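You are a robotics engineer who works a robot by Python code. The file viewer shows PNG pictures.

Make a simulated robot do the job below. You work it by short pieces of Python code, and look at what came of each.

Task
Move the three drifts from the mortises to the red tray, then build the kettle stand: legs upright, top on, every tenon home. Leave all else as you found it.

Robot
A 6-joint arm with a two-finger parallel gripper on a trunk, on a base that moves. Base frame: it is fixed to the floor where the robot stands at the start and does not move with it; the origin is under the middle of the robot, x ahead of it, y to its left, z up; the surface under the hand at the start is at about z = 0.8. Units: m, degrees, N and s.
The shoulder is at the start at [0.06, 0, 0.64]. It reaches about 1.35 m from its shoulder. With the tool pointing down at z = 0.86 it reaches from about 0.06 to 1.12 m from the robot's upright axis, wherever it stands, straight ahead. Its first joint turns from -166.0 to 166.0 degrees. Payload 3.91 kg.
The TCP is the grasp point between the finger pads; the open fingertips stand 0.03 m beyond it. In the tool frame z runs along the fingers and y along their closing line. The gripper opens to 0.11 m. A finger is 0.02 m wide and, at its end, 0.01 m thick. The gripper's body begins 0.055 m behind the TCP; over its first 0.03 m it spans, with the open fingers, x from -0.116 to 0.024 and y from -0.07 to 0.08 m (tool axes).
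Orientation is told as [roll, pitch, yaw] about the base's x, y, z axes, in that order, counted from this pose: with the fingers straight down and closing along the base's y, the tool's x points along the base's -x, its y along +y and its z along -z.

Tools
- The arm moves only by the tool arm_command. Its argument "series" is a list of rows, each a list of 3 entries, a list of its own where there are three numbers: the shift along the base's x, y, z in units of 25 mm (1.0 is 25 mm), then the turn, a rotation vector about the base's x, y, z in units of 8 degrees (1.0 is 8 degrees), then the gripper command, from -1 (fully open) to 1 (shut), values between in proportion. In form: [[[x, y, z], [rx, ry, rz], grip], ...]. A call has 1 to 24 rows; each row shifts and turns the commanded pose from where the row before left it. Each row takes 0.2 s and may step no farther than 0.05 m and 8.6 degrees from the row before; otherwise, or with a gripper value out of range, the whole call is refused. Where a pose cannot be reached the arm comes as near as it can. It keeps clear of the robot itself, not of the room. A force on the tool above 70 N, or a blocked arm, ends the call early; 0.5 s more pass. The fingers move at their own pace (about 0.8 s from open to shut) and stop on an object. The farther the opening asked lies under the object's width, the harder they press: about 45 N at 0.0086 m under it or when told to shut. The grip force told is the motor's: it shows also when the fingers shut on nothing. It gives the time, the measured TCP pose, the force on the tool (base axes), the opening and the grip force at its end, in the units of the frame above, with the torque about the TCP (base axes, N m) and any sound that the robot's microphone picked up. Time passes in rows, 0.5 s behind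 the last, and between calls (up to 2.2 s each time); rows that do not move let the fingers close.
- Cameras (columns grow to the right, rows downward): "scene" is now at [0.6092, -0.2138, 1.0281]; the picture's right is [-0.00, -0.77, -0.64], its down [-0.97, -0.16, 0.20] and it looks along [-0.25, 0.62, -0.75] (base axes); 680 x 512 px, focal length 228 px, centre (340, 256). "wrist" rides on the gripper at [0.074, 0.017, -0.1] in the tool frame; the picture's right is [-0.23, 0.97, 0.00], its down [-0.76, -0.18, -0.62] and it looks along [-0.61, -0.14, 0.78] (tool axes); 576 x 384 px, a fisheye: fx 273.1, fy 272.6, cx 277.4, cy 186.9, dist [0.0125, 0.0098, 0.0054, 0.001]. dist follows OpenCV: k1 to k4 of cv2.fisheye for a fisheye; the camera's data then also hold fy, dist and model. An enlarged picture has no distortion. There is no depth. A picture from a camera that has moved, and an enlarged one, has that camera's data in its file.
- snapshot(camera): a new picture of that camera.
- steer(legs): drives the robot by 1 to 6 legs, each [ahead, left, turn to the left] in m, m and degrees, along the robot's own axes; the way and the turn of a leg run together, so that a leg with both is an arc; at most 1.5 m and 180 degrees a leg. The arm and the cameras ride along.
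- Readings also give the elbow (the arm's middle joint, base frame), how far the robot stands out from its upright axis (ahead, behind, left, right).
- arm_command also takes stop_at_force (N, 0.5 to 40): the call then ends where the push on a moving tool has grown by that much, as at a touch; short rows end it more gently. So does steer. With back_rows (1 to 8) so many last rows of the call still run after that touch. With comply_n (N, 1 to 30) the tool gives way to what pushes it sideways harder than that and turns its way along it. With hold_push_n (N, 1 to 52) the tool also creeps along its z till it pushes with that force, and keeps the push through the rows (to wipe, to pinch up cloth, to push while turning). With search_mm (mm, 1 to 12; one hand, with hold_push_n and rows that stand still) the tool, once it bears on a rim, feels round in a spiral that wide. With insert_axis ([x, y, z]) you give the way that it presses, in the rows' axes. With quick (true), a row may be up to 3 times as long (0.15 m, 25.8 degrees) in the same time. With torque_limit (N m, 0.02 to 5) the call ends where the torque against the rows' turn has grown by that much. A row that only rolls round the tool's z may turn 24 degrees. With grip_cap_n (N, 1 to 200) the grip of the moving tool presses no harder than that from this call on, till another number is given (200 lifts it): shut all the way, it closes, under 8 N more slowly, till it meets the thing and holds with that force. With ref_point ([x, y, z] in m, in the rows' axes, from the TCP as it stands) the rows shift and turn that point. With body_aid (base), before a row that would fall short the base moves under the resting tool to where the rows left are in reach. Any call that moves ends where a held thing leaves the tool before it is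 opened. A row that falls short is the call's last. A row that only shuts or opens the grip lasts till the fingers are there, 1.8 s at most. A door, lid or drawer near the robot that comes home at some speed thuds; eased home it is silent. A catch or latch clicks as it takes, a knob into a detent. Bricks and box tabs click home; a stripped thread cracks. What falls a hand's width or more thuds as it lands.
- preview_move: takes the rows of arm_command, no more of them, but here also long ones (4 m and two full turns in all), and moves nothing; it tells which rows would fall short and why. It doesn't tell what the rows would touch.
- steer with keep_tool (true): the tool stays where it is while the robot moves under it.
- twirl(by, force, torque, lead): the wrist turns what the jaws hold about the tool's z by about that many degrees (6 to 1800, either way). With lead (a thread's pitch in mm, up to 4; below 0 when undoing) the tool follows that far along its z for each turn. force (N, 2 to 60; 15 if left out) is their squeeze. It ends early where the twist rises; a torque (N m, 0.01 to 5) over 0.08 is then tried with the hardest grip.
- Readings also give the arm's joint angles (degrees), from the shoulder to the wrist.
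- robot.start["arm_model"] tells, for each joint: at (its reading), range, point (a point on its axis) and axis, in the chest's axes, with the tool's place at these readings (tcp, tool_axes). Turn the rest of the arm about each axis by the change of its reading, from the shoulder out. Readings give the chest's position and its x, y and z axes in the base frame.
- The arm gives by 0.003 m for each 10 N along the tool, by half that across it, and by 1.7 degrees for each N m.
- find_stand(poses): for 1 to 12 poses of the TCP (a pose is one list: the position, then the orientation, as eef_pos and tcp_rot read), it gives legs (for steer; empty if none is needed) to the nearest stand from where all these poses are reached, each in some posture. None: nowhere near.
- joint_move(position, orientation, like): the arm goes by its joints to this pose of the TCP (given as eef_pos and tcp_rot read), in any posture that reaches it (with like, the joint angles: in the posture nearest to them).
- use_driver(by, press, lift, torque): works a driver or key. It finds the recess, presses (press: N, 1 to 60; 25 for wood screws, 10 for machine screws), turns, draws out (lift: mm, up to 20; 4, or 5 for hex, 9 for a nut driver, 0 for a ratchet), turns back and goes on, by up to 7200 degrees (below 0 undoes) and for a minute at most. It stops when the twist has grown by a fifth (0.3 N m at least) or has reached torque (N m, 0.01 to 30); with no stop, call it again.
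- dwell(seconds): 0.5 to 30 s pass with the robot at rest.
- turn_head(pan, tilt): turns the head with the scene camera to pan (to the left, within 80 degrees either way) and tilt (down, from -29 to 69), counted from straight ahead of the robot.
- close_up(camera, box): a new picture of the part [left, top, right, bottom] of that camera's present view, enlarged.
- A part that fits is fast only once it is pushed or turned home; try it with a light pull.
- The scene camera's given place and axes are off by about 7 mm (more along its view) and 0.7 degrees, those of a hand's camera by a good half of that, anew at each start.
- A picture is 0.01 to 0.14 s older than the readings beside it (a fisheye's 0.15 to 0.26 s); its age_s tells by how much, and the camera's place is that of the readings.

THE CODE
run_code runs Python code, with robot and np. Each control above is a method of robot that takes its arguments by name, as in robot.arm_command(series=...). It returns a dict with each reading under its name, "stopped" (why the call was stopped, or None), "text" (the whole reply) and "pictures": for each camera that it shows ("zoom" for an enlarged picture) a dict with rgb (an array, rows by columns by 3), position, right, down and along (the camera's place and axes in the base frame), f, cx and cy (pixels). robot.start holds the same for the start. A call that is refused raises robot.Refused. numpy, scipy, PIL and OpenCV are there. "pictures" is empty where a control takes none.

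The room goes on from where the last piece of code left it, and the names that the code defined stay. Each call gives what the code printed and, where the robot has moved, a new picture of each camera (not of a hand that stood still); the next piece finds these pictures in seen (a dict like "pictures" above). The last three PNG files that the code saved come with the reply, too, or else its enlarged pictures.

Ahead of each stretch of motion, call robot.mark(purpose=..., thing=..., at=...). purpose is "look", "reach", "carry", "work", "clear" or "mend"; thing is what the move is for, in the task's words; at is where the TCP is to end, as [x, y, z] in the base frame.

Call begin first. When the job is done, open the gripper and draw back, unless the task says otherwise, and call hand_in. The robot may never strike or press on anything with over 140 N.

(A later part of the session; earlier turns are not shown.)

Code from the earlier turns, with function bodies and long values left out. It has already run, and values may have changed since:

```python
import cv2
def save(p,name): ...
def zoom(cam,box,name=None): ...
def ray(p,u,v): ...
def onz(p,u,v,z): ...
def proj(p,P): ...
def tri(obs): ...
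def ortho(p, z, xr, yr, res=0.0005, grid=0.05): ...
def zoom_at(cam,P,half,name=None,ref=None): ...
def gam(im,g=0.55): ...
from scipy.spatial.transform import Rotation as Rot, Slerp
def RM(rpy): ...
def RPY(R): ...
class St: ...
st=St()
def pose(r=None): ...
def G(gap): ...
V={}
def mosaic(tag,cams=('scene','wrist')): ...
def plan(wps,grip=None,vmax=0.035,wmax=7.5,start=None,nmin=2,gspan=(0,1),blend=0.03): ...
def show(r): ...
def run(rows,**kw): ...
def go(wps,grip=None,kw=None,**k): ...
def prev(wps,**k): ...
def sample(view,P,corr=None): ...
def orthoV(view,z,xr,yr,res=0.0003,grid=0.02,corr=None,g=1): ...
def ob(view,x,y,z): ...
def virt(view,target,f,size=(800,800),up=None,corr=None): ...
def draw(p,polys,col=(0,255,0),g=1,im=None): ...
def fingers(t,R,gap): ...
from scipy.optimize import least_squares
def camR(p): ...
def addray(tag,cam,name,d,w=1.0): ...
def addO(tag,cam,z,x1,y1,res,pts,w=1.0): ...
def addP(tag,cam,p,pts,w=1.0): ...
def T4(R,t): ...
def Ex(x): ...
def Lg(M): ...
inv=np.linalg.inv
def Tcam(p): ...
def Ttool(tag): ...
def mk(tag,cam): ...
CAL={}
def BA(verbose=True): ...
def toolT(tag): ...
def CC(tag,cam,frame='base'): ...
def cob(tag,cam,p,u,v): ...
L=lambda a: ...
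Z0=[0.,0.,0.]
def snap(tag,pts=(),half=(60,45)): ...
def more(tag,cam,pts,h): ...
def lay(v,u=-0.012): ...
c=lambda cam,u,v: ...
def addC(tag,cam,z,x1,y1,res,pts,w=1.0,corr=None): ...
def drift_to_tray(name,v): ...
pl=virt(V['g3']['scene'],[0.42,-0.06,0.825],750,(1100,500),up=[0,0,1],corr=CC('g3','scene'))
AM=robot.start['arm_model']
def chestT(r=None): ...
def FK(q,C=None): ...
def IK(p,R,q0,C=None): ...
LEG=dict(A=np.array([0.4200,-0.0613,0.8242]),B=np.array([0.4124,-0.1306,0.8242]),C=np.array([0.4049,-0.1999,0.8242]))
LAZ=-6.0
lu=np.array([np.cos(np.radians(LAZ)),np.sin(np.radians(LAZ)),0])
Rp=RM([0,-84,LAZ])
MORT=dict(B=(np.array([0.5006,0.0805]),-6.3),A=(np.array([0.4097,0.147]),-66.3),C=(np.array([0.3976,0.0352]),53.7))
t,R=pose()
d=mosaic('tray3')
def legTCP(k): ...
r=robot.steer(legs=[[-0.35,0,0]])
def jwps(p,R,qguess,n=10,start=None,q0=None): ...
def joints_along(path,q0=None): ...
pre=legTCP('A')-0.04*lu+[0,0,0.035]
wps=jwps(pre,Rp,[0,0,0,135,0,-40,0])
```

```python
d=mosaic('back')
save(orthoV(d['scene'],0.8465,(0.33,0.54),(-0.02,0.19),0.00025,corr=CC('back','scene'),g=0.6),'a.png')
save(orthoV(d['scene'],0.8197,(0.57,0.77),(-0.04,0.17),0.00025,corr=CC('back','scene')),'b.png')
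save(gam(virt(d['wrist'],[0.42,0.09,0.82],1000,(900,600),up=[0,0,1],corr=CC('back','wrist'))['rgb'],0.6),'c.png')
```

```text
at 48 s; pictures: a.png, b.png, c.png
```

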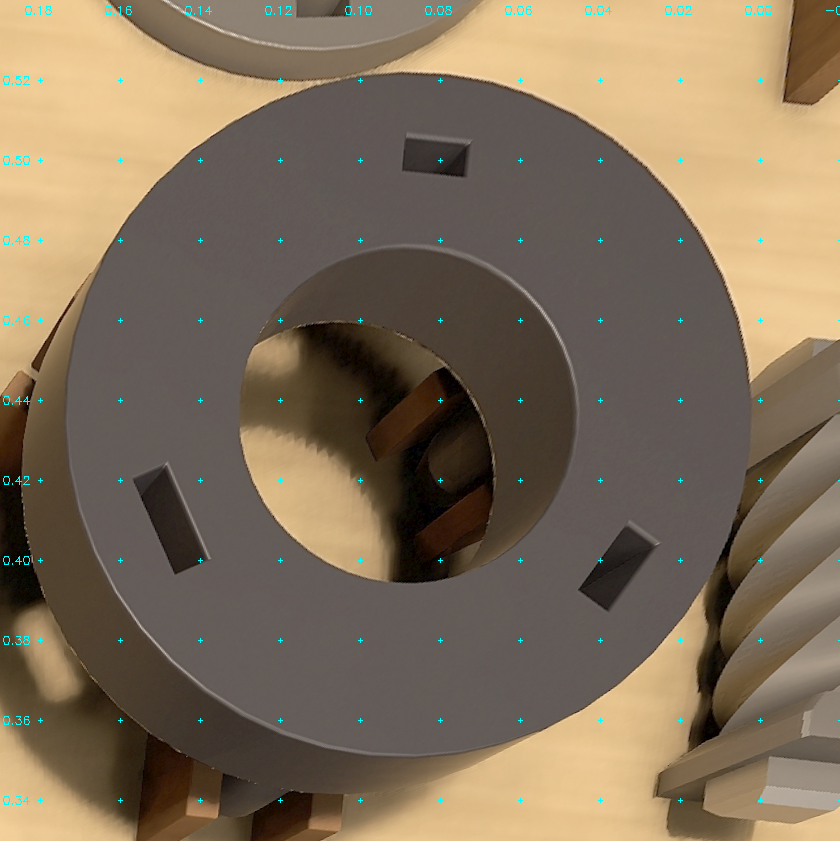

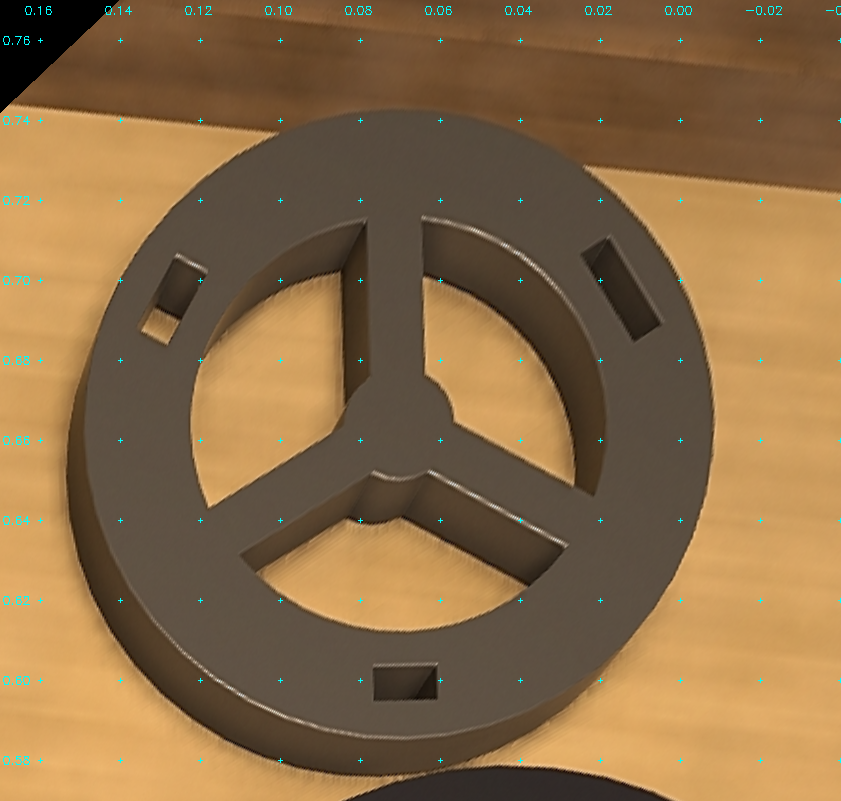

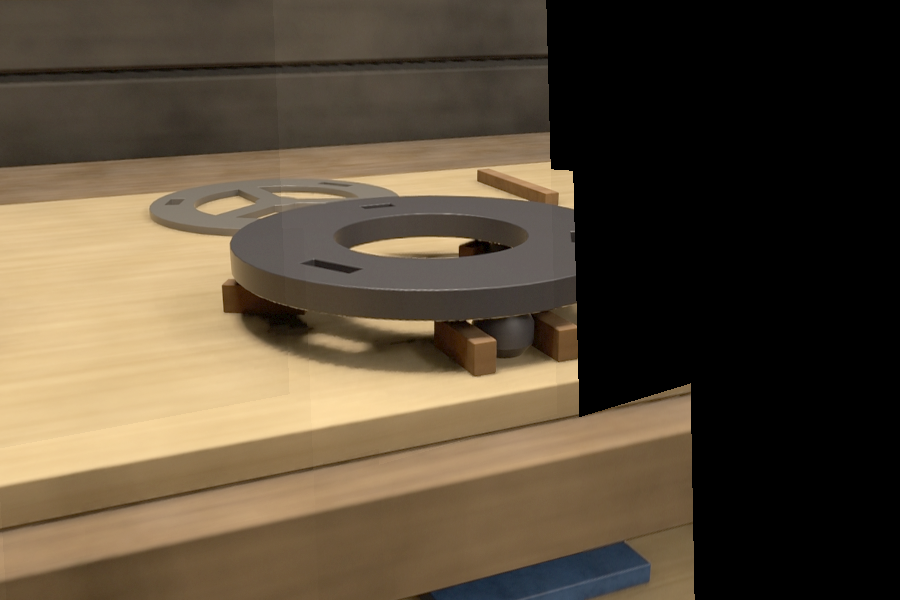

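```python
addC('back','scene',0.8465,0.54,0.19,0.00025,dict(m1OL=(405,133),m1OR=(472,139),m1IR=(468,178),m1IL=(401,171),m2IF=(168,463),m2OF=(132,478),m2IN=(211,559),m2ON=(175,574),m3IF=(629,520),m3OF=(660,543),m3IN=(578,589),m3ON=(609,612)))
addC('back','scene',0.8197,0.77,0.17,0.00025,dict(tIL=(372,664),tIR=(438,662),tOL=(373,701),tOR=(438,700),tsR=(422,216),tsL=(367,217),ts2=(238,554),twO=(610,235),twI=(580,254),twN=(664,323),ts3=(595,497)))
pre=legTCP('A')-0.055*lu+[0,0,0.04]
wps=jwps(pre,Rp,[0,0,0,135,0,-40,0])
r=go(wps,grip=G(0.052),wmax=6)
```

```text
{'time_s': 52.0, 'eef_pos': [0.2946, -0.0483, 0.8718], 'tcp_rot': [0.7, -84.3, -6.4], 'contact_force': [-0.4, -0.1, -0.5], 'wrist_torque': [0.0, 0.0, 0.0], 'finger_gap': 0.0504, 'grasp_force': 0.1, 'joint angles': [4.4, -9.2, 0.0, 142.2, 2.4, -37.3, -1.7], 'stopped': None}
  >> ["joints allow a turn about the tool's z of: [170.0, -170.0]"]
at 52 s; pictures: scene, wrist
```

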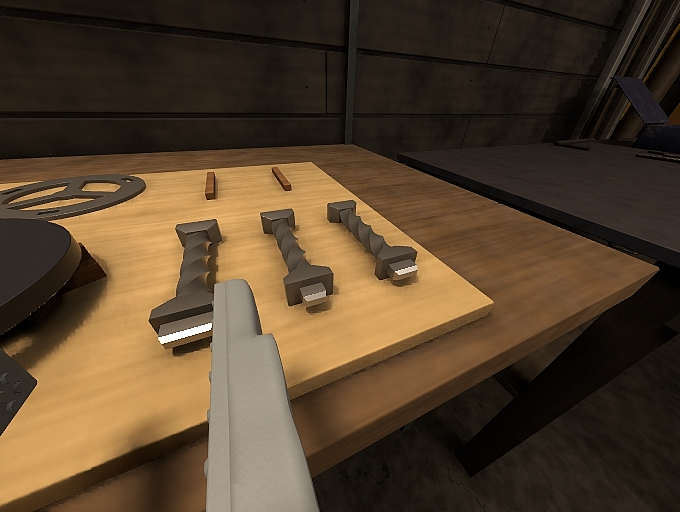

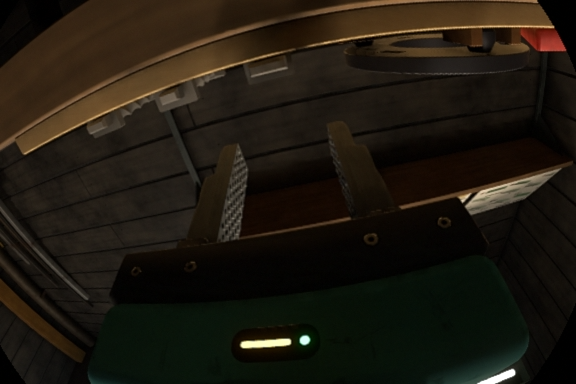

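```python
d=mosaic('preA')
TW=dict(A=0.025,B=0.015,C=0.020)
LP=dict(sh=0.055,bw=0.0155,bh=0.0102,bl=0.0065,tl=0.0085,ch=0.0025,th=0.004,nk=0.040,nw=0.007)
def legfaces(k,lp=None):
    q=lp or LP; F=[]
    def ring(a,w,h): return [np.array([a,w,h]),np.array([a,-w,h]),np.array([a,-w,-h]),np.array([a,w,-h])]
    solids=[]
    for s in (1,-1):
        solids.append([ring(s*q['nk'],q['nw'],q['bh']),ring(s*(q['sh']-q['bl']),q['bw'],q['bh']),ring(s*q['sh'],q['bw'],q['bh'])])
        solids.append([ring(s*q['sh'],TW[k]/2,q['th']),ring(s*(q['sh']+q['tl']),TW[k]/2,q['th']),ring(s*(q['sh']+q['tl']+q['ch']),TW[k]/2-q['ch'],q['th']-q['ch'])])
    return solids
def legedges(k,lp=None):
    E=[]
    for S_ in legfaces(k,lp):
        for i,rg in enumerate(S_):
            for j in range(4):
                if i==1 and abs(rg[0][2])>0.008 and j in(0,2): continue
                E.append((rg[j],rg[(j+1)%4]))
            if i<2:
                for j in range(4): E.append((rg[j],S_[i+1][j]))
    return np.array(E)
def tf(T,P): return np.asarray(P)@T[:3,:3].T+T[:3,3]
LT={k:T4(Rot.from_euler('z',LAZ,degrees=True).as_matrix(),LEG[k]) for k in LEG}
polys=[e for k in LEG for e in tf(LT[k],legedges(k))]
t,R=toolT('preA')[:3,3],toolT('preA')[:3,:3]
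p1=virt(d['scene'],[0.385,-0.09,0.825],900,(1200,700),up=[0,0,1],corr=CC('preA','scene')); save(draw(p1,polys+fingers(t,R,0.0504),g=0.7),'a.png')
p2=virt(d['wrist'],[0.36,-0.09,0.835],1400,(1200,600),up=[0,0,1],corr=CC('preA','wrist')); save(draw(p2,polys+fingers(t,R,0.0504),g=0.5),'b.png')
```

```text
at 52 s; pictures: a.png, b.png
```

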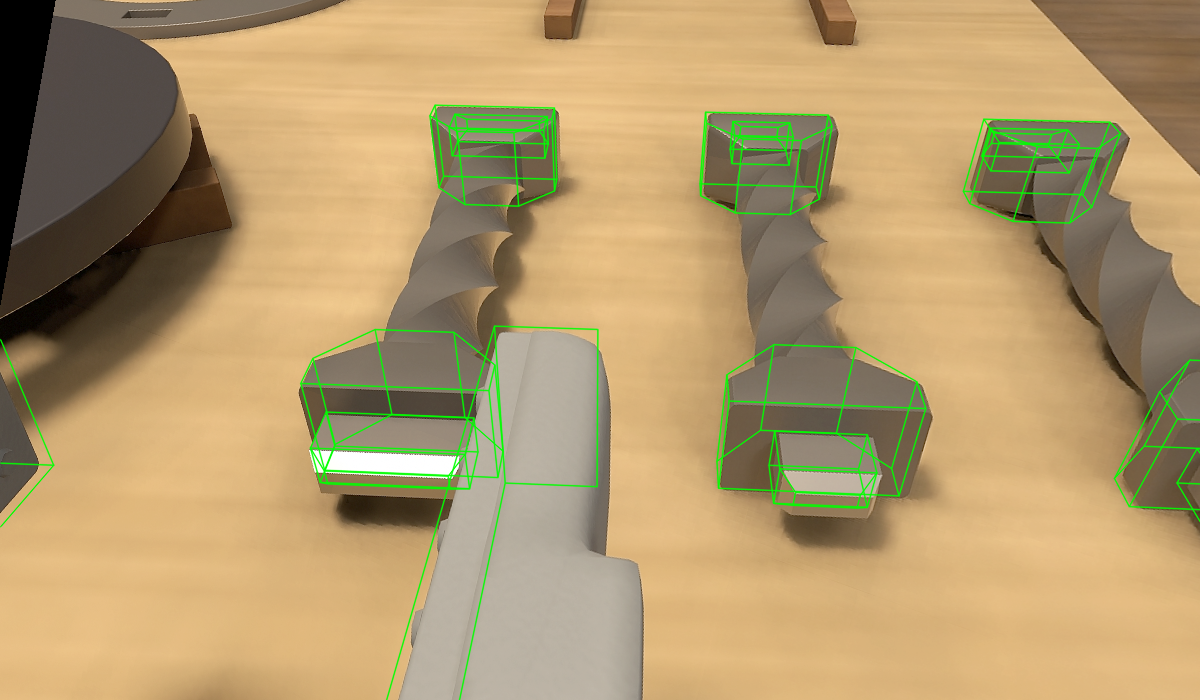

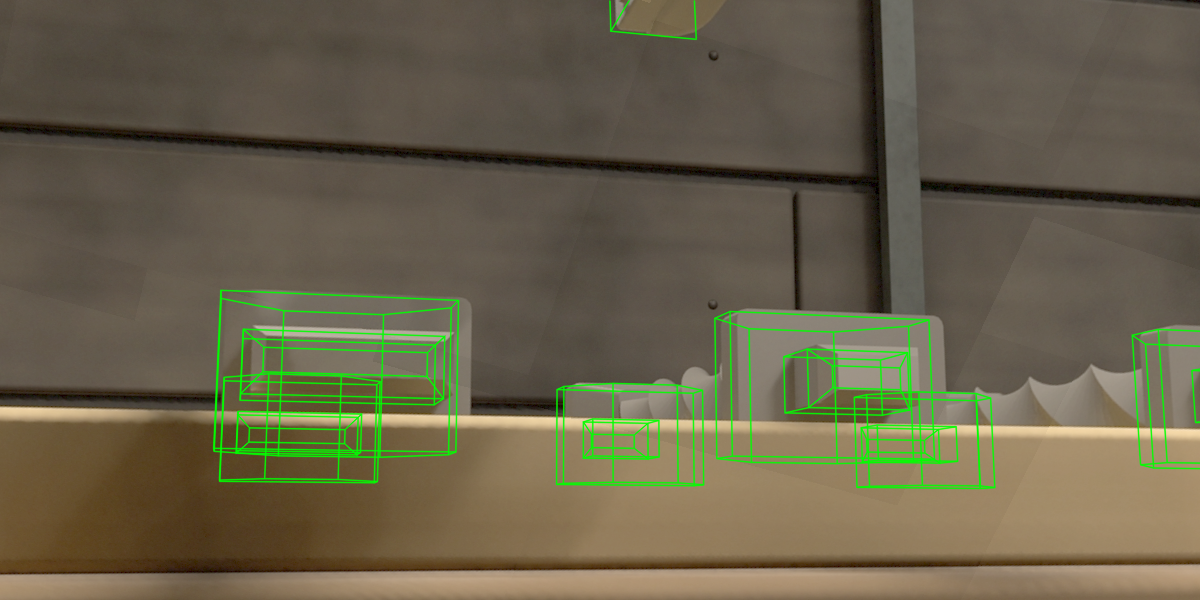

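```python
from scipy.spatial import ConvexHull
from scipy.ndimage import map_coordinates, gaussian_filter1d
def hull(P): return np.unique(np.round(ConvexHull(np.array(P).reshape(-1,3)).equations,7),axis=0)
def hidden(o,P,hulls,eps=0.00015):
    D=P-o; hid=np.zeros(len(P),bool)
    for Hh in hulls:
        n,c0=Hh[:,:3],Hh[:,3]+eps; a=n@o+c0; b=D@n.T
        with np.errstate(divide='ignore',invalid='ignore'): tt=-a/b
        lo=np.where(b<0,tt,-np.inf).max(1); hi=np.where(b>0,tt,np.inf).min(1)
        hid|=(np.maximum(lo,0)<np.minimum(hi,1))
    return hid
def leghulls(k,T,lp=None):
    H=[hull(tf(T,np.array(S_).reshape(-1,3))) for S_ in legfaces(k,lp)]
    H.append(hull(tf(T,[[a,0.0102*np.cos(f),0.0102*np.sin(f)] for a in(-.0405,.0405) for f in np.arange(12)*np.pi/6])))
    return H
def box(x,y,z): return [[a,b,c] for a in x for b in y for c in z]
def handhulls(T,gap):
    H=[]
    for s in(-1,1):
        H.append(hull(tf(T,box((-.0115,.0115),(s*(gap/2-.0005),s*(gap/2+.0125)),(-.06,.031)))))
        H.append(hull(tf(T,box((-.012,.012),(s*(gap/2),s*(gap/2+.018)),(-.06,.012)))))
    H.append(hull(tf(T,box((-.02,.02),(-.08,.08),(-.085,-.052)))))
    return H
def profiles(view,corr,P,N,half,step):
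    """P points, N unit offsets; angular offsets +-half -> colour profiles from one tile each"""
    o=corr(view['full'])['position']; dist=np.linalg.norm(P-o,axis=1); s=np.arange(-half,half+step/2,step)
    Q=P[:,None]+N[:,None]*(s[None,:,None]*dist[:,None,None]); out=np.zeros(Q.shape); best=np.zeros(len(P))
    for p in view['tiles']:
        uv=proj(corr(p),Q); H,Wd=p['rgb'].shape[:2]
        ok=((uv[...,0]>1)&(uv[...,0]<Wd-1)&(uv[...,1]>1)&(uv[...,1]<H-1)).all(1)&(p['f']>best)
        if ok.any():
            u=uv[ok].astype(np.float32); out[ok]=cv2.remap(p['rgb'].astype(np.float32),u[...,0]-.5,u[...,1]-.5,cv2.INTER_LINEAR); best[ok]=p['f']
    return s,out,best>0
def findedges(view,corr,P,Tg,half=0.008,step=0.0004,thr=1.2):
    """returns plane normals (through the camera) of the edges found"""
    o=corr(view['full'])['position']; D=P-o; D/=np.linalg.norm(D,axis=1)[:,None]
    N=np.cross(D,Tg); ln=np.linalg.norm(N,axis=1); N/=ln[:,None]
    acc=0
    for sh in(-0.0002,0,0.0002):
        s,pr,ok=profiles(view,corr,P+Tg*sh,N,half+3*step,step); acc=acc+pr/3
    g=np.linalg.norm(gaussian_filter1d(np.sqrt(acc*255),1.5,axis=1,order=1),axis=2)
    gw=g*np.exp(-0.5*(s/half)**2); gw[:,:3]=0; gw[:,-3:]=0
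    pk=(g>=np.roll(g,1,1))&(g>=np.roll(g,-1,1)); gw*=pk
    i=gw.argmax(1).clip(1,len(s)-2); a=np.arange(len(P)); y0,y1,y2=g[a,i-1],g[a,i],g[a,i+1]
    off=s[i]+step*np.clip(0.5*(y0-y2)/np.minimum(y0-2*y1+y2,-1e-9),-1,1)
    ok&=(gw[a,i]>0)&(y1>thr)&(ln>0.15)
    return N-D*off[:,None],ok,off
def esamp(E,n=5):
    s=np.linspace(0.2,0.8,n); P=E[:,0,None]+(E[:,1]-E[:,0])[:,None]*s[None,:,None]
    Tg=E[:,1]-E[:,0]; Tg/=np.linalg.norm(Tg,axis=1)[:,None]
    return P.reshape(-1,3),np.repeat(Tg,n,0)
LP=dict(sh=0.055,bw=0.0158,bh=0.0102,bl=0.0065,tl=0.0088,tl2=0.0088,ch=0.003,ci=0.002,th=0.004,nk=0.040,nw=0.007,nh=0.009)
def legfaces(k,lp=None):
    q=lp or LP
    def ring(a,w,h): return [np.array([a,w,h]),np.array([a,-w,h]),np.array([a,-w,-h]),np.array([a,w,-h])]
    solids=[]; w=TW[k]/2+q.get('dw',0)
    for s in (1,-1):
        tl=q['tl'] if s>0 else q['tl2']
        solids.append([ring(s*q['nk'],q['nw'],q['nh']),ring(s*(q['sh']-q['bl']),q['bw'],q['bh']),ring(s*q['sh'],q['bw'],q['bh'])])
        solids.append([ring(s*q['sh'],w,q['th']),ring(s*(q['sh']+tl),w,q['th']),ring(s*(q['sh']+tl+q['ch']),w-q['ci'],q['th']-q['ci'])])
    return solids
LP['dw']=0.
views=[('start','scene'),('start','wrist'),('pre1b','wrist'),('pre1b','scene'),('g1','wrist'),('g1','scene'),('g3','wrist'),('g3','scene'),('back','scene'),('preA','scene'),('preA','wrist')]
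vt=sorted({v[0] for v in views}); keys=list(LP); LT0=dict(LT); LP0=dict(LP); TV0={t:toolT(t) for t in vt}
def un(x):
    lp={k:LP0[k]+x[i] for i,k in enumerate(keys)}; j=len(keys)
    lt={k:LT0[k]@Ex(x[j+6*i:j+6*i+6]) for i,k in enumerate('ABC')}; j+=18
    return lp,lt,{t:TV0[t]@Ex(x[j+6*i:j+6*i+6]) for i,t in enumerate(vt)}
x=np.zeros(len(keys)+18+6*len(vt))
for half in (0.012,0.007,0.004,0.003):
    lp,lt,tv_=un(x); data=[]
    for tag,cam in views:
        cr=CC(tag,cam,'tool'); o=cr(V[tag][cam]['full'])['position']; Ti=inv(tv_[tag])
        Hs=sum([leghulls(k,Ti@lt[k],lp) for k in 'ABC'],[])+handhulls(np.eye(4),V[tag]['r']['finger_gap'])+[hull(tf(Ti@LT0['B'],box((-.09,.3),(-.1,.5),(-.03,-.0105))))]
        for k in 'ABC':
            P,Tg=esamp(tf(Ti@lt[k],legedges(k,lp))); idx=np.where(~hidden(o,P,Hs))[0]
            if len(idx)==0: continue
            N,ok,off=findedges(V[tag][cam],cr,P[idx],Tg[idx],half); data.append((tag,k,o,idx[ok],N[ok]))
    def res(x):
        lp,lt,tv_=un(x); PP={k:esamp(legedges(k,lp))[0] for k in 'ABC'}; r=[]
        for tag,k,o,idx,N in data:
            D=tf(inv(tv_[tag])@lt[k],PP[k][idx])-o; r.append((D*N).sum(1)/np.linalg.norm(D,axis=1)/0.001)
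        r=np.concatenate(r); r=np.sign(r)*np.sqrt(np.log1p(r*r))
        return np.r_[r*0.5,(x[len(keys)+18:].reshape(-1,6)/np.r_[[0.00025]*3,[np.radians(0.07)]*3]).ravel()]
    s=least_squares(res,x,x_scale=0.001); x=s.x; print(half,len(s.fun),np.median(abs(s.fun))*2)
lp,lt,tv_=un(x); print({k:round(v*1e3,2) for k,v in lp.items()})
for k in 'ABC': print(k,lt[k][:3,3],Rot.from_matrix(lt[k][:3,:3]).as_euler('xyz',degrees=True))
for i,t_ in enumerate(vt): y=x[len(keys)+18+6*i:][:6]; print(t_,y[:3]*1e3,np.degrees(y[3:]))
polys=[e for k in LEG for e in tf(toolT('preA')@inv(tv_['preA'])@lt[k],legedges(k,lp))]
save(draw(p1,polys,g=0.7),'a.png'); save(draw(pl,[e for k in LEG for e in tf(toolT('g3')@inv(tv_['g3'])@lt[k],legedges(k,lp))],g=0.7),'b.png')
```

```text
0.012 5695 0.598478947061294
0.007 5590 0.41969651276510433
0.004 43 1.0804072935339645e-16
0.003 49 1.2202595524115712e-05
{'sh': np.float64(55.04), 'bw': np.float64(15.78), 'bh': np.float64(9.66), 'bl': np.float64(7.08), 'tl': np.float64(8.36), 'tl2': np.float64(8.27), 'ch': np.float64(3.18), 'ci': np.float64(1.65), 'th': np.float64(4.07), 'nk': np.float64(-204132.47), 'nw': np.float64(-170491.84), 'nh': np.float64(-32746.17), 'dw': np.float64(0.05)}
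A [ 0.8311 -0.5399  2.3909] [-16.4451  -5.8562 167.8239]
B [ 0.4057 -0.1249  0.8256] [  -9.2098  -12.2445 -114.6729]
C [106.3485  14.3733 -17.0244] [-11.1411  -2.6667 -66.5142]
back [0. 0. 0.] [0. 0. 0.]
g1 [ 0. -0. -0.] [ 0.  0. -0.]
g3 [0. 0. 0.] [ 0. -0.  0.]
pre1b [-0.  0.  0.] [-0. -0.  0.]
preA [ 0.  0. -0.] [-0.  0.  0.]
start [ 0. -0.  0.] [ 0. -0. -0.]
at 52 s; pictures: a.png, b.png
```

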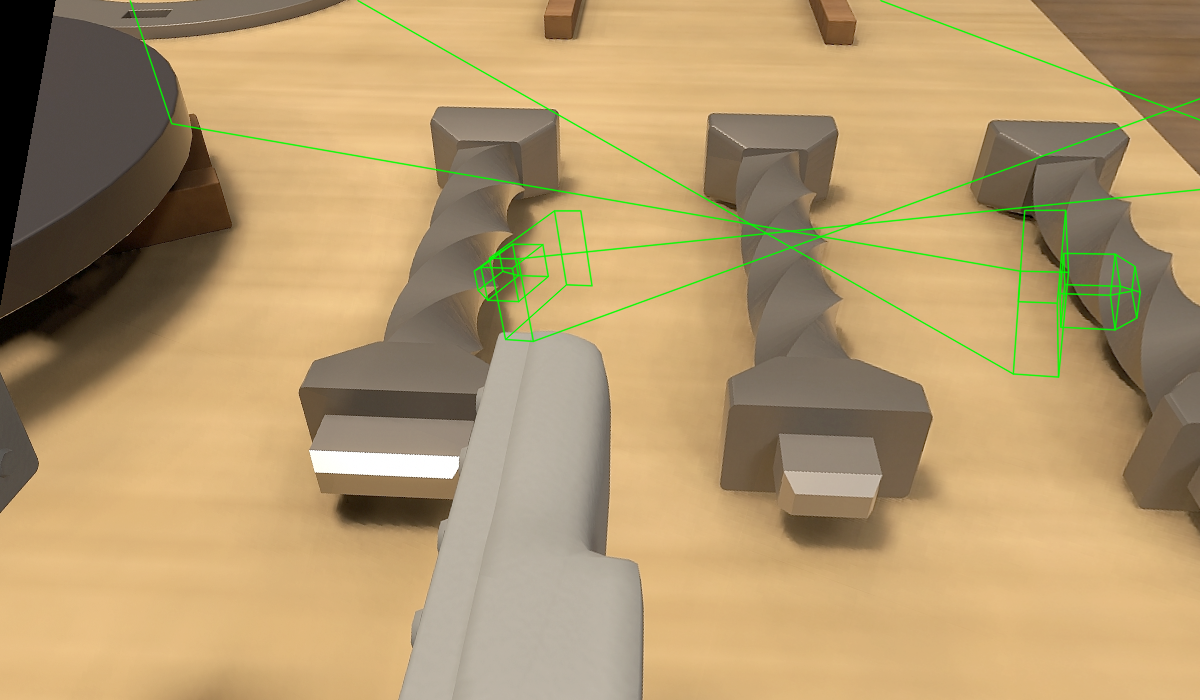

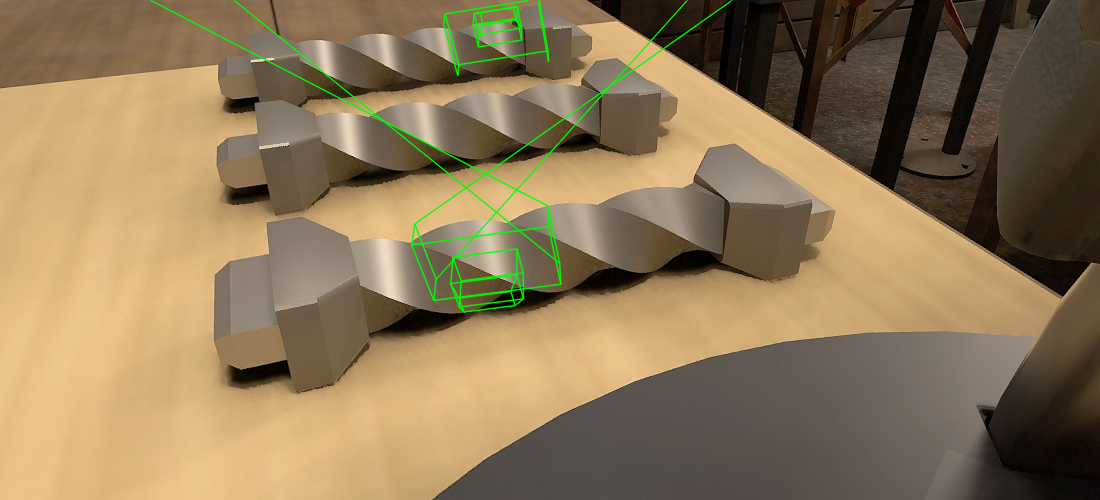

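```python
def irls(fun,x,n=6,c0=1.0,wt=0.5):
    """fun -> (edge residuals in mrad, prior residuals)"""
    for _ in range(n):
        e,p=fun(x); w=wt/np.sqrt(1+(e/c0)**2); f0=np.r_[e*w,p]; J=np.zeros((len(f0),len(x)))
        for i in range(len(x)):
            y=x.copy(); y[i]+=1e-6; e2,p2=fun(y); J[:,i]=(np.r_[e2*w,p2]-f0)/1e-6
        x=x-np.linalg.lstsq(J,f0,rcond=None)[0]
    return x,fun(x)[0],np.sqrt(np.diag(inv(J.T@J)))
def legedges(k,lp=None):
    E=[]
    for m,S_ in enumerate(legfaces(k,lp)):
        for i,rg in enumerate(S_):
            for j in range(4):
                if i==1 and m%2==0 and j in(0,2): continue
                E.append((rg[j],rg[(j+1)%4]))
            if i<2:
                for j in range(4): E.append((rg[j],S_[i+1][j]))
    return np.array(E)
LP0.update(nh=0.0075,bl=0.007,bh=0.0098,tl=0.0083,tl2=0.0083)
x=np.zeros(len(keys)+18+6*len(vt))
for half in (0.012,0.007,0.004,0.003):
    lp,lt,tv_=un(x); data=[]
    for tag,cam in views:
        cr=CC(tag,cam,'tool'); o=cr(V[tag][cam]['full'])['position']; Ti=inv(tv_[tag])
        Hs=sum([leghulls(k,Ti@lt[k],lp) for k in 'ABC'],[])+handhulls(np.eye(4),V[tag]['r']['finger_gap'])+[hull(tf(Ti@LT0['B'],box((-.09,.3),(-.1,.5),(-.03,-.0105))))]
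        for k in 'ABC':
            P,Tg=esamp(tf(Ti@lt[k],legedges(k,lp))); idx=np.where(~hidden(o,P,Hs))[0]
            if len(idx)==0: continue
            N,ok,off=findedges(V[tag][cam],cr,P[idx],Tg[idx],half); data.append((tag,k,o,idx[ok],N[ok]))
    def res(x):
        lp,lt,tv_=un(x); PP={k:esamp(legedges(k,lp))[0] for k in 'ABC'}; r=[]
        for tag,k,o,idx,N in data:
            D=tf(inv(tv_[tag])@lt[k],PP[k][idx])-o; r.append((D*N).sum(1)/np.linalg.norm(D,axis=1)/0.001)
        return np.concatenate(r),np.r_[x[:len(keys)]/0.002,x[len(keys):len(keys)+18]/0.02,(x[len(keys)+18:].reshape(-1,6)/np.r_[[0.00025]*3,[np.radians(0.07)]*3]).ravel()]
    x,e,sd=irls(res,x); print(half,len(e),np.median(abs(e)))
lp,lt,tv_=un(x); print({k:round(float(v)*1e3,2) for k,v in lp.items()})
for k in 'ABC': print(k,lt[k][:3,3],Rot.from_matrix(lt[k][:3,:3]).as_euler('xyz',degrees=True))
for i,t_ in enumerate(vt): y=x[len(keys)+18+6*i:][:6]; print(t_,y[:3]*1e3,np.degrees(y[3:]))
polys=[e for k in LEG for e in tf(toolT('preA')@inv(tv_['preA'])@lt[k],legedges(k,lp))]
save(draw(p1,polys,g=0.7),'a.png'); save(draw(pl,[e for k in LEG for e in tf(toolT('g3')@inv(tv_['g3'])@lt[k],legedges(k,lp))],g=0.7),'b.png')
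```

```text
0.012 5548 0.6615704058418743
0.007 5559 0.5199237242331032
0.004 5515 0.45224279532312905
0.003 5488 0.4360328903584169
{'sh': 55.03, 'bw': 15.75, 'bh': 9.72, 'bl': 7.04, 'tl': 8.33, 'tl2': 8.22, 'ch': 3.21, 'ci': 1.65, 'th': 4.07, 'nk': 39.84, 'nw': 7.04, 'nh': 7.89, 'dw': 0.03}
A [ 0.4197 -0.0612  0.8244] [ 0.3742  0.0572 -6.2447]
B [ 0.412  -0.1307  0.8244] [-0.205   0.0524 -6.2008]
C [ 0.4044 -0.2002  0.8244] [-0.2911  0.0961 -6.2263]
back [ 0.1346  0.0089 -0.0664] [0.0047 0.0027 0.0764]
g1 [ 0.2272  0.2124 -0.1805] [0.0131 0.0479 0.0954]
g3 [0.4984 0.482  0.3035] [ 0.0287 -0.0819  0.0606]
pre1b [-0.1636 -0.1602  0.2765] [0.0329 0.0529 0.0349]
preA [0.0039 0.402  0.9074] [-0.0797  0.0399  0.1297]
start [-0.0414 -0.2337 -0.199 ] [0.0536 0.0095 0.0042]
at 52 s; pictures: a.png, b.png
```

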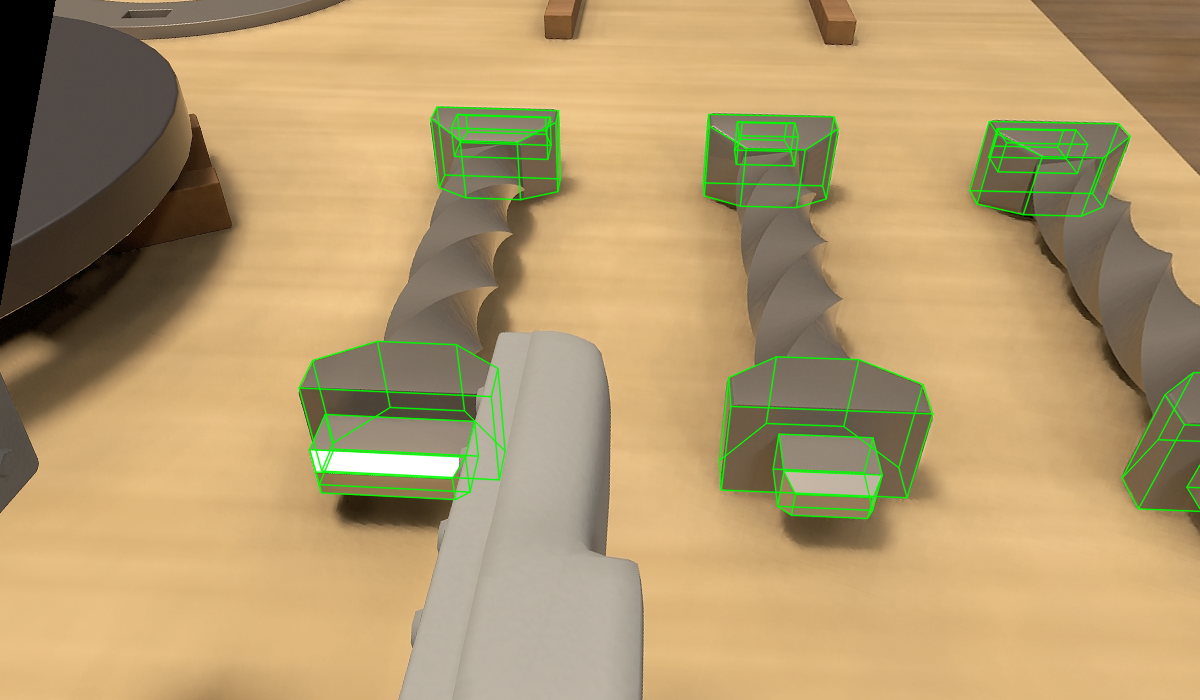

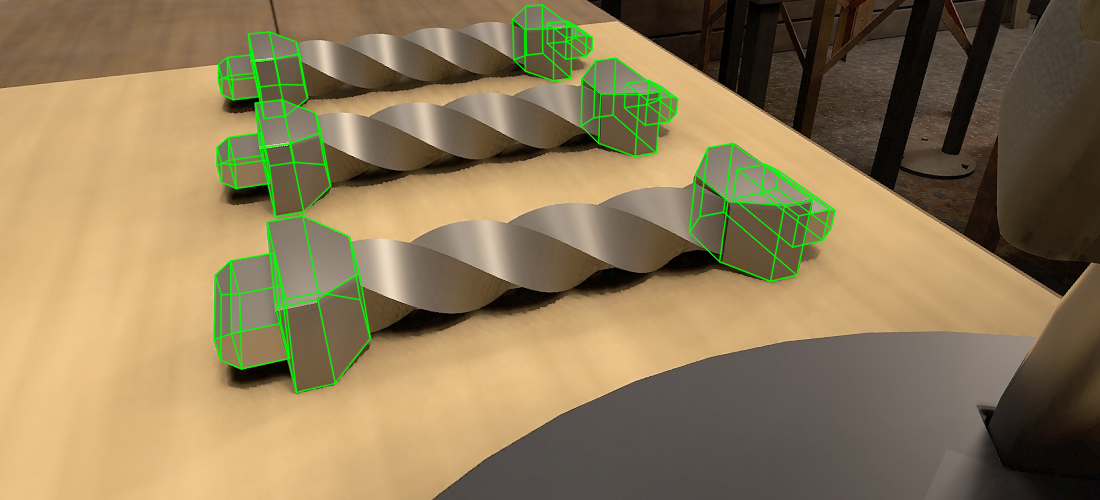

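```python
LP.update({k:float(v) for k,v in lp.items()}); LP['tl']=LP['tl2']=0.0083
LAZ=-6.22; lu=np.array([np.cos(np.radians(LAZ)),np.sin(np.radians(LAZ)),0]); Rp=RM([0,-84,LAZ])
for k in 'ABC': LEG[k]=lt[k][:3,3].copy(); LT[k]=T4(Rot.from_euler('z',LAZ,degrees=True).as_matrix(),LEG[k])
for t_ in vt: CAL['T'].setdefault(t_,tv_[t_])
tg=legTCP('A')
r=go([(tg-0.015*lu+[0,0,0.005],Rp),(tg,Rp)],vmax=0.015)
def err(tg,Rt,T=None):
    t,R=pose() if T is None else (T[:3,3],T[:3,:3]); return np.round((t-tg)*1e3,2),np.round(Rot.from_matrix(R@Rt.T).as_rotvec(degrees=True),2)
snap('tmp'); print(err(tg,Rp),err(tg,Rp,toolT('tmp')))
```

```text
{'time_s': 53.9, 'eef_pos': [0.3512, -0.0557, 0.832], 'tcp_rot': [-1.2, -83.6, -5.0], 'contact_force': [-0.2, 0.2, 0.2], 'wrist_torque': [-0.01, 0.02, 0.01], 'finger_gap': 0.0504, 'grasp_force': 0.0, 'joint angles': [4.4, -0.7, 0.0, 139.0, 3.0, -42.1, -2.1], 'stopped': None}
  >> ["joints allow a turn about the tool's z of: [170.0, -170.0]"]
(array([ 0.54, -2.02,  1.21]), array([-0.09,  0.41,  0.03])) (array([-0.14, -1.8 , -0.03]), array([-0.1 ,  0.48, -0.05]))
at 54 s; pictures: scene, wrist
```

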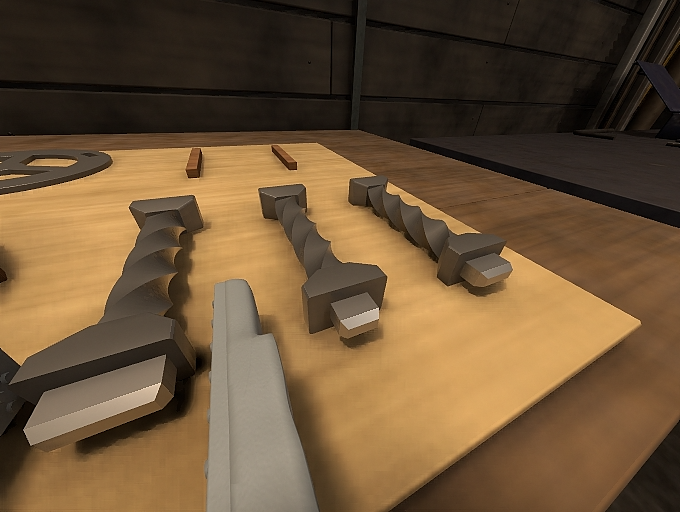

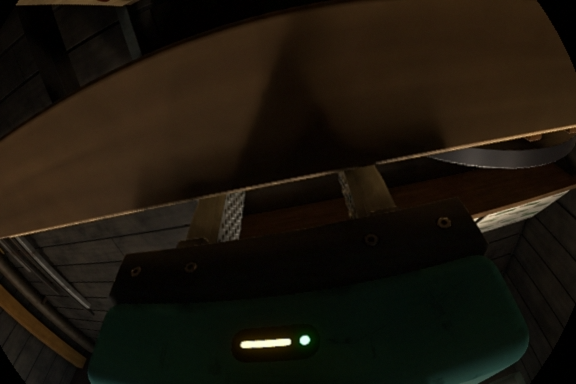

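```python
r=run([[[0,0.0015/0.025,0],Z0,G(0.044)],[Z0,Z0,G(0.038)],[Z0,Z0,1.0]])
def fitleg(tag,k,Tl,cams=('scene','wrist'),halves=(0.03,0.015,0.007,0.004),extra=(),pic=True):
    """leg pose in the tool frame"""
    E=legedges(k); P0,_=esamp(E,7); x=np.zeros(6)
    for half in halves:
        T=Tl@Ex(x); Hs=leghulls(k,T)+handhulls(np.eye(4),V[tag]['r']['finger_gap'])+list(extra); data=[]
        for cam in cams:
            cr=CC(tag,cam,'tool'); o=cr(V[tag][cam]['full'])['position']
            P,Tg=esamp(tf(T,E),7); idx=np.where(~hidden(o,P,Hs))[0]
            if len(idx)==0: continue
            N,ok,off=findedges(V[tag][cam],cr,P[idx],Tg[idx],half); data.append((o,idx[ok],N[ok]))
        def res(x):
            r=[]
            for o,idx,N in data:
                D=tf(Tl@Ex(x),P0[idx])-o; r.append((D*N).sum(1)/np.maximum(np.linalg.norm(D,axis=1),0.13)/0.001)
            return np.concatenate(r),x/np.r_[[0.005]*3,[0.05]*3]
        x,e,sd=irls(res,x,c0=max(1,half*200))
    T=Tl@Ex(x); print('leg fit',[len(q[1]) for q in data],'med',round(np.median(abs(e)),2),'shift',np.round(x[:3]*1e3,2),np.round(np.degrees(x[3:]),2),'sd',np.round(sd[:3]*1e3,2),np.round(np.degrees(sd[3:]),2))
    st.vis={}
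    for cam in cams:
        o=CC(tag,cam,'tool')(V[tag][cam]['full'])['position']; Et=tf(T,E); st.vis[cam]=list(Et[~hidden(o,Et.mean(1),Hs)])
    return T
d=mosaic('gA',cams=('scene',)); d['wrist']=dict(full=robot.snapshot(camera='wrist')['pictures']['wrist'],tiles=[])
HA=fitleg('gA','A',inv(toolT('gA'))@LT['A'],cams=('scene',)); print(HA, tf(HA,[-0.0515,0,0]))
p=virt(d['scene'],tf(HA,[-0.035,0,0]),700,(800,800),corr=CC('gA','scene','tool')); save(draw(p,st.vis['scene'],g=0.7),'a.png')
```

```text
{'time_s': 54.8, 'eef_pos': [0.3513, -0.0546, 0.8307], 'tcp_rot': [-1.3, -83.6, -4.9], 'contact_force': [0.3, -1.1, 1.8], 'wrist_torque': [-0.02, 0.05, 0.0], 'finger_gap': 0.0316, 'grasp_force': 45.0, 'joint angles': [4.2, -0.6, 0.0, 138.9, 3.4, -42.1, -2.4], 'stopped': None}
  >> ['mean force: [0.18, -0.17, 0.29]', "joints allow a turn about the tool's z of: [170.0, -170.0]"]
leg fit [134] med 0.21 shift [-0.45 -0.37  0.47] [-0.28  0.02 -0.21] sd [0.19 0.12 0.15] [0.32 0.11 0.11]
[[-0.1129  0.0012 -0.9936 -0.0024]
 [-0.0021  1.      0.0015  0.    ]
 [ 0.9936  0.0023 -0.1129  0.0691]
 [ 0.      0.      0.      1.    ]] [0.0034 0.0002 0.0179]
at 55 s; pictures: scene, wrist, a.png
```

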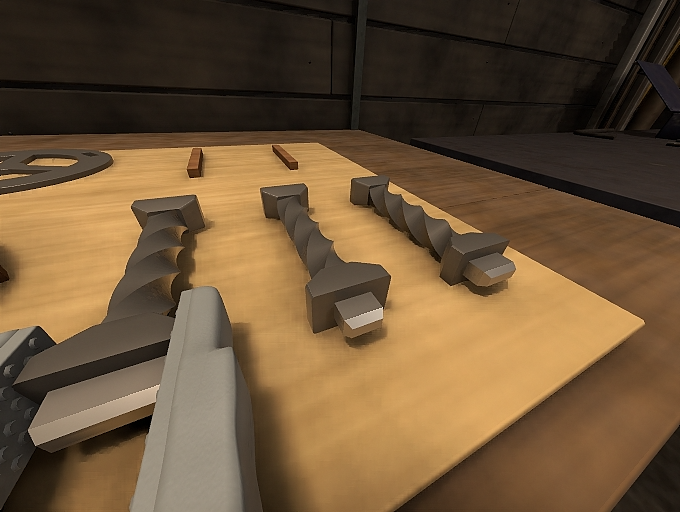

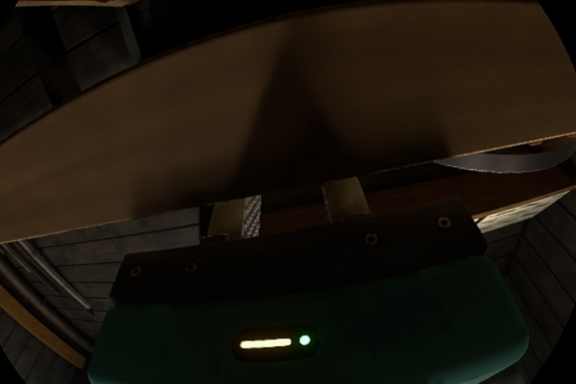

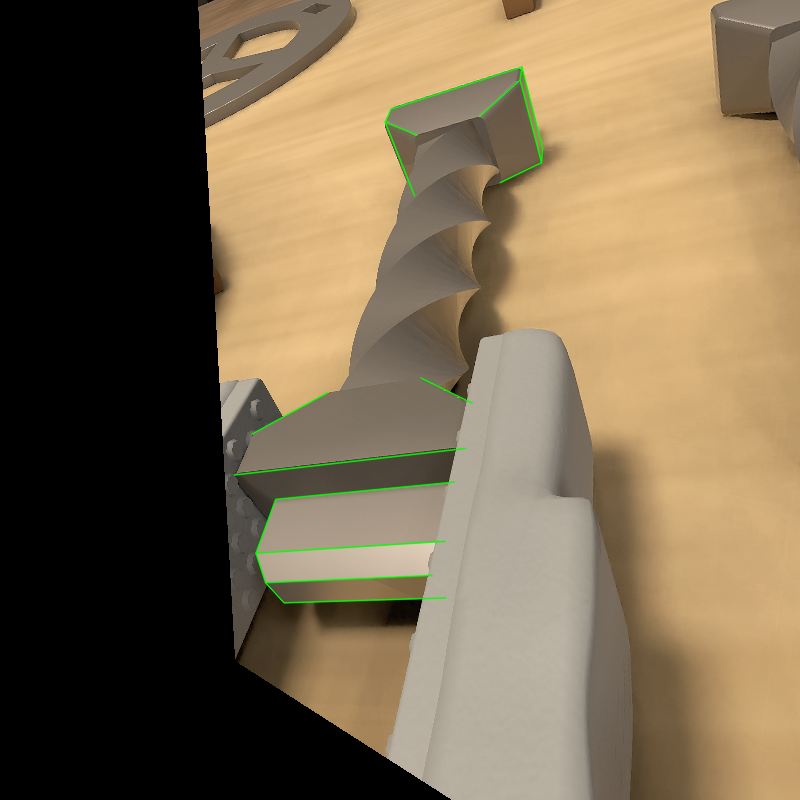

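```python
RP=dict(ro=0.0855,ri=0.0422,rm=0.0648,dw=0.0006,th=0.0047)
MAZ=dict(B=0,A=120,C=240)
def Rz(a): return Rot.from_euler('z',a,degrees=True).as_matrix()
def mortedges(q,z=0):
    E=[]
    for k in 'ABC':
        w=TW[k]/2+q['dw']; c_=[Rz(MAZ[k])@np.array([q['rm']+a*q['th'],b*w,z]) for a,b in[(1,1),(1,-1),(-1,-1),(-1,1)]]
        E+=[(c_[j],c_[(j+1)%4]) for j in range(4)]
    return np.array(E)
def circ(r,n,z=0,a=None):
    a=np.arange(n)*2*np.pi/n+0.01 if a is None else a
    return np.c_[r*np.cos(a),r*np.sin(a),np.full(len(a),z)],np.c_[-np.sin(a),np.cos(a),0*a]
def ringpts(q=None):
    q=q or RP; A=[esamp(mortedges(q),7),circ(q['ro'],101),circ(q['ri'],61)]
    return np.vstack([a[0] for a in A]),np.vstack([a[1] for a in A])
RT=T4(Rz(-6.25),[0.4360,0.0876,0.8465])
views=[('start','scene'),('pre1b','wrist'),('pre1b','scene'),('g1','wrist'),('back','scene'),('back','wrist'),('tray1','scene'),('preA','scene')]
vt=sorted({v[0] for v in views}); keys=list(RP); TV0={t:toolT(t) for t in vt}
def un(x): return {k:RP[k]+x[i] for i,k in enumerate(keys)},RT@Ex(x[5:11]),{t:TV0[t]@Ex(x[11+6*i:17+6*i]) for i,t in enumerate(vt)}
x=np.zeros(11+6*len(vt))
for half in (0.008,0.005,0.004):
    q,rt,tv_=un(x); data=[]
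    for tag,cam in views:
        cr=CC(tag,cam,'tool'); o=cr(V[tag][cam]['full'])['position']; Tr=inv(tv_[tag])@rt
        Hs=handhulls(np.eye(4),V[tag]['r']['finger_gap'])
        if tag in('start','pre1b','g1'): Hs+=[hull(tf(Tr@T4(Rz(MAZ[k]),Z0),box((.058,.072),(-TW[k]/2-.002,TW[k]/2+.002),(-.002,.062)))) for k in 'ABC']
        P,Tg=ringpts(q); P=tf(Tr,P); Tg=Tg@Tr[:3,:3].T; idx=np.where(~hidden(o,P,Hs))[0]
        N,ok,off=findedges(V[tag][cam],cr,P[idx],Tg[idx],half); data.append((tag,o,idx[ok],N[ok]))
    def res(x):
        q,rt,tv_=un(x); P=ringpts(q)[0]; r=[]
        for tag,o,idx,N in data:
            D=tf(inv(tv_[tag])@rt,P[idx])-o; r.append((D*N).sum(1)/np.linalg.norm(D,axis=1)/0.001)
        return np.concatenate(r),np.r_[x[:5]/0.002,x[5:11]/0.02,(x[11:].reshape(-1,6)/np.r_[[0.00025]*3,[np.radians(0.07)]*3]).ravel()]
    x,e,sd=irls(res,x); print(half,len(e),np.median(abs(e)))
q,rt,tv_=un(x); print({k:round(float(v)*1e3,2) for k,v in q.items()},rt[:3,3],Rot.from_matrix(rt[:3,:3]).as_euler('xyz',degrees=True))
RP={k:float(v) for k,v in q.items()}; RT=T4(Rz(Rot.from_matrix(rt[:3,:3]).as_euler('xyz',degrees=True)[2]),rt[:3,3])
FLIP=dict(A=180,C=180,B=0)
def leghome(k,RTx=None):
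    M=T4(Rz(MAZ[k]),Z0)@T4(Rz(FLIP[k]),[RP['rm'],0,LP['sh']])@T4(np.array([[0,0,1.],[0,1,0],[-1,0,0]]),Z0)
    return (RT if RTx is None else RTx)@M
def carry_wps(k,H,lift=0.06,via=None):
    Th=leghome(k)@inv(H); t,R=pose(); t1=t+[0,0,lift]
    w=[(t1,R)]+jwps(Th[:3,3]+[0,0,0.05],Th[:3,:3],[0,0,0,100,0,80,0],start=(t1,R))+[(Th[:3,3]+[0,0,0.0175],Th[:3,:3])]
    return w
wps=carry_wps('A',HA); prev(wps,wmax=8); joints_along(st.path)
```

```text
0.008 1007 0.45576835057571696
0.005 1007 0.4678630016373646
0.004 1004 0.4580465914856955
{'ro': 85.46, 'ri': 42.19, 'rm': 64.88, 'dw': 0.48, 'th': 4.5} [0.436  0.0876 0.8461] [-0.0434 -0.0192 -6.2949]
19 rows: would fall short: row 7, 8, 9, 10, 11, 12, 13, 14, 15, 16, 17 (row 7: the arm can't take that pose from this posture; short by 0.006 m and 2.0 degrees; another posture of the arm reaches the last pose; with body_aid the robot looks for a place from which the rows are in reach)
[ 0.351 -0.055  0.844] [ 0.99 -0.11 -0.11] [  4.  -1. 138.   3. -40.  -2.] cam [ 0.238 -0.028  0.776] foot [ 0.487 -0.069  0.837]
[ 0.351 -0.055  0.871] [ 0.99 -0.11 -0.11] [  4.  -3. 137.   3. -37.  -2.] cam [ 0.238 -0.028  0.803] foot [ 0.487 -0.069  0.863]
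[ 0.361 -0.05   0.89 ] [ 0.98 -0.1  -0.15] [  4.  -4. 134.   4. -31.  -1.] cam [ 0.245 -0.021  0.827] foot [ 0.496 -0.064  0.877]
[ 0.381 -0.04   0.891] [ 0.97 -0.08 -0.24] [  3.  -3. 131.   4. -23.   4.] cam [ 0.261 -0.006  0.841] foot [ 0.515 -0.052  0.865]
[ 0.4   -0.029  0.891] [ 0.94 -0.05 -0.34] [  2.  -2. 127.   5. -15.   9.] cam [0.276 0.01  0.857] foot [ 0.53  -0.038  0.853]
[ 0.416 -0.016  0.893] [ 0.9  -0.03 -0.43] [  1.  -1. 123.   6.  -7.  13.] cam [0.29  0.027 0.874] foot [ 0.542 -0.023  0.842]
[ 0.429 -0.003  0.896] [ 0.86 -0.01 -0.51] [  0.   0. 120.  -6.   1.  30.] cam [0.303 0.043 0.893] foot [ 0.55  -0.007  0.832]
[0.439 0.011 0.9  ] [ 0.8   0.02 -0.6 ] [ -1.   1. 116.   3.   9.  26.] cam [0.315 0.06  0.913] foot [0.553 0.01  0.824]
[0.447 0.026 0.905] [ 0.74  0.04 -0.67] [ -1.   2. 112.   4.  18.  31.] cam [0.327 0.077 0.935] foot [0.552 0.027 0.818]
[0.452 0.041 0.912] [ 0.67  0.06 -0.74] [ -2.   4. 109.   4.  26.  36.] cam [0.338 0.094 0.958] foot [0.547 0.044 0.815]
[0.454 0.056 0.921] [ 0.58  0.08 -0.81] [ -3.   5. 105.   5.  34.  41.] cam [0.348 0.111 0.982] foot [0.538 0.062 0.814]
[0.453 0.071 0.931] [ 0.5   0.1  -0.86] [ -4.   6. 101.   5.  43.  47.] cam [0.358 0.128 1.007] foot [0.525 0.078 0.816]
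[0.45  0.086 0.944] [ 0.4   0.11 -0.91] [-5.  7. 97.  5. 51. 52.] cam [0.367 0.144 1.032] foot [0.509 0.094 0.822]
[0.444 0.1   0.959] [ 0.3   0.12 -0.95] [-6.  8. 93.  5. 60. 58.] cam [0.375 0.16  1.057] foot [0.49  0.109 0.831]
[0.436 0.114 0.975] [ 0.2   0.12 -0.97] [-7. 10. 89.  6. 69. 63.] cam [0.383 0.176 1.082] foot [0.467 0.123 0.843]
[0.426 0.127 0.994] [ 0.09  0.11 -0.99] [-8. 11. 86.  6. 77. 69.] cam [0.39  0.191 1.107] foot [0.442 0.136 0.859]
[0.415 0.139 1.014] [-0.02  0.11 -0.99] [-9. 12. 82.  6. 86. 74.] cam [0.396 0.206 1.129] foot [0.416 0.146 0.878]
[0.412 0.142 1.001] [-0.04  0.1  -0.99] [-9. 12. 83.  6. 86. 75.] cam [0.398 0.209 1.116] foot [0.409 0.149 0.865]
[0.412 0.142 0.988] [-0.04  0.1  -0.99] [-9. 13. 84.  6. 85. 75.] cam [0.398 0.209 1.103] foot [0.409 0.149 0.852]
at 55 s; pictures: scene, wrist
```

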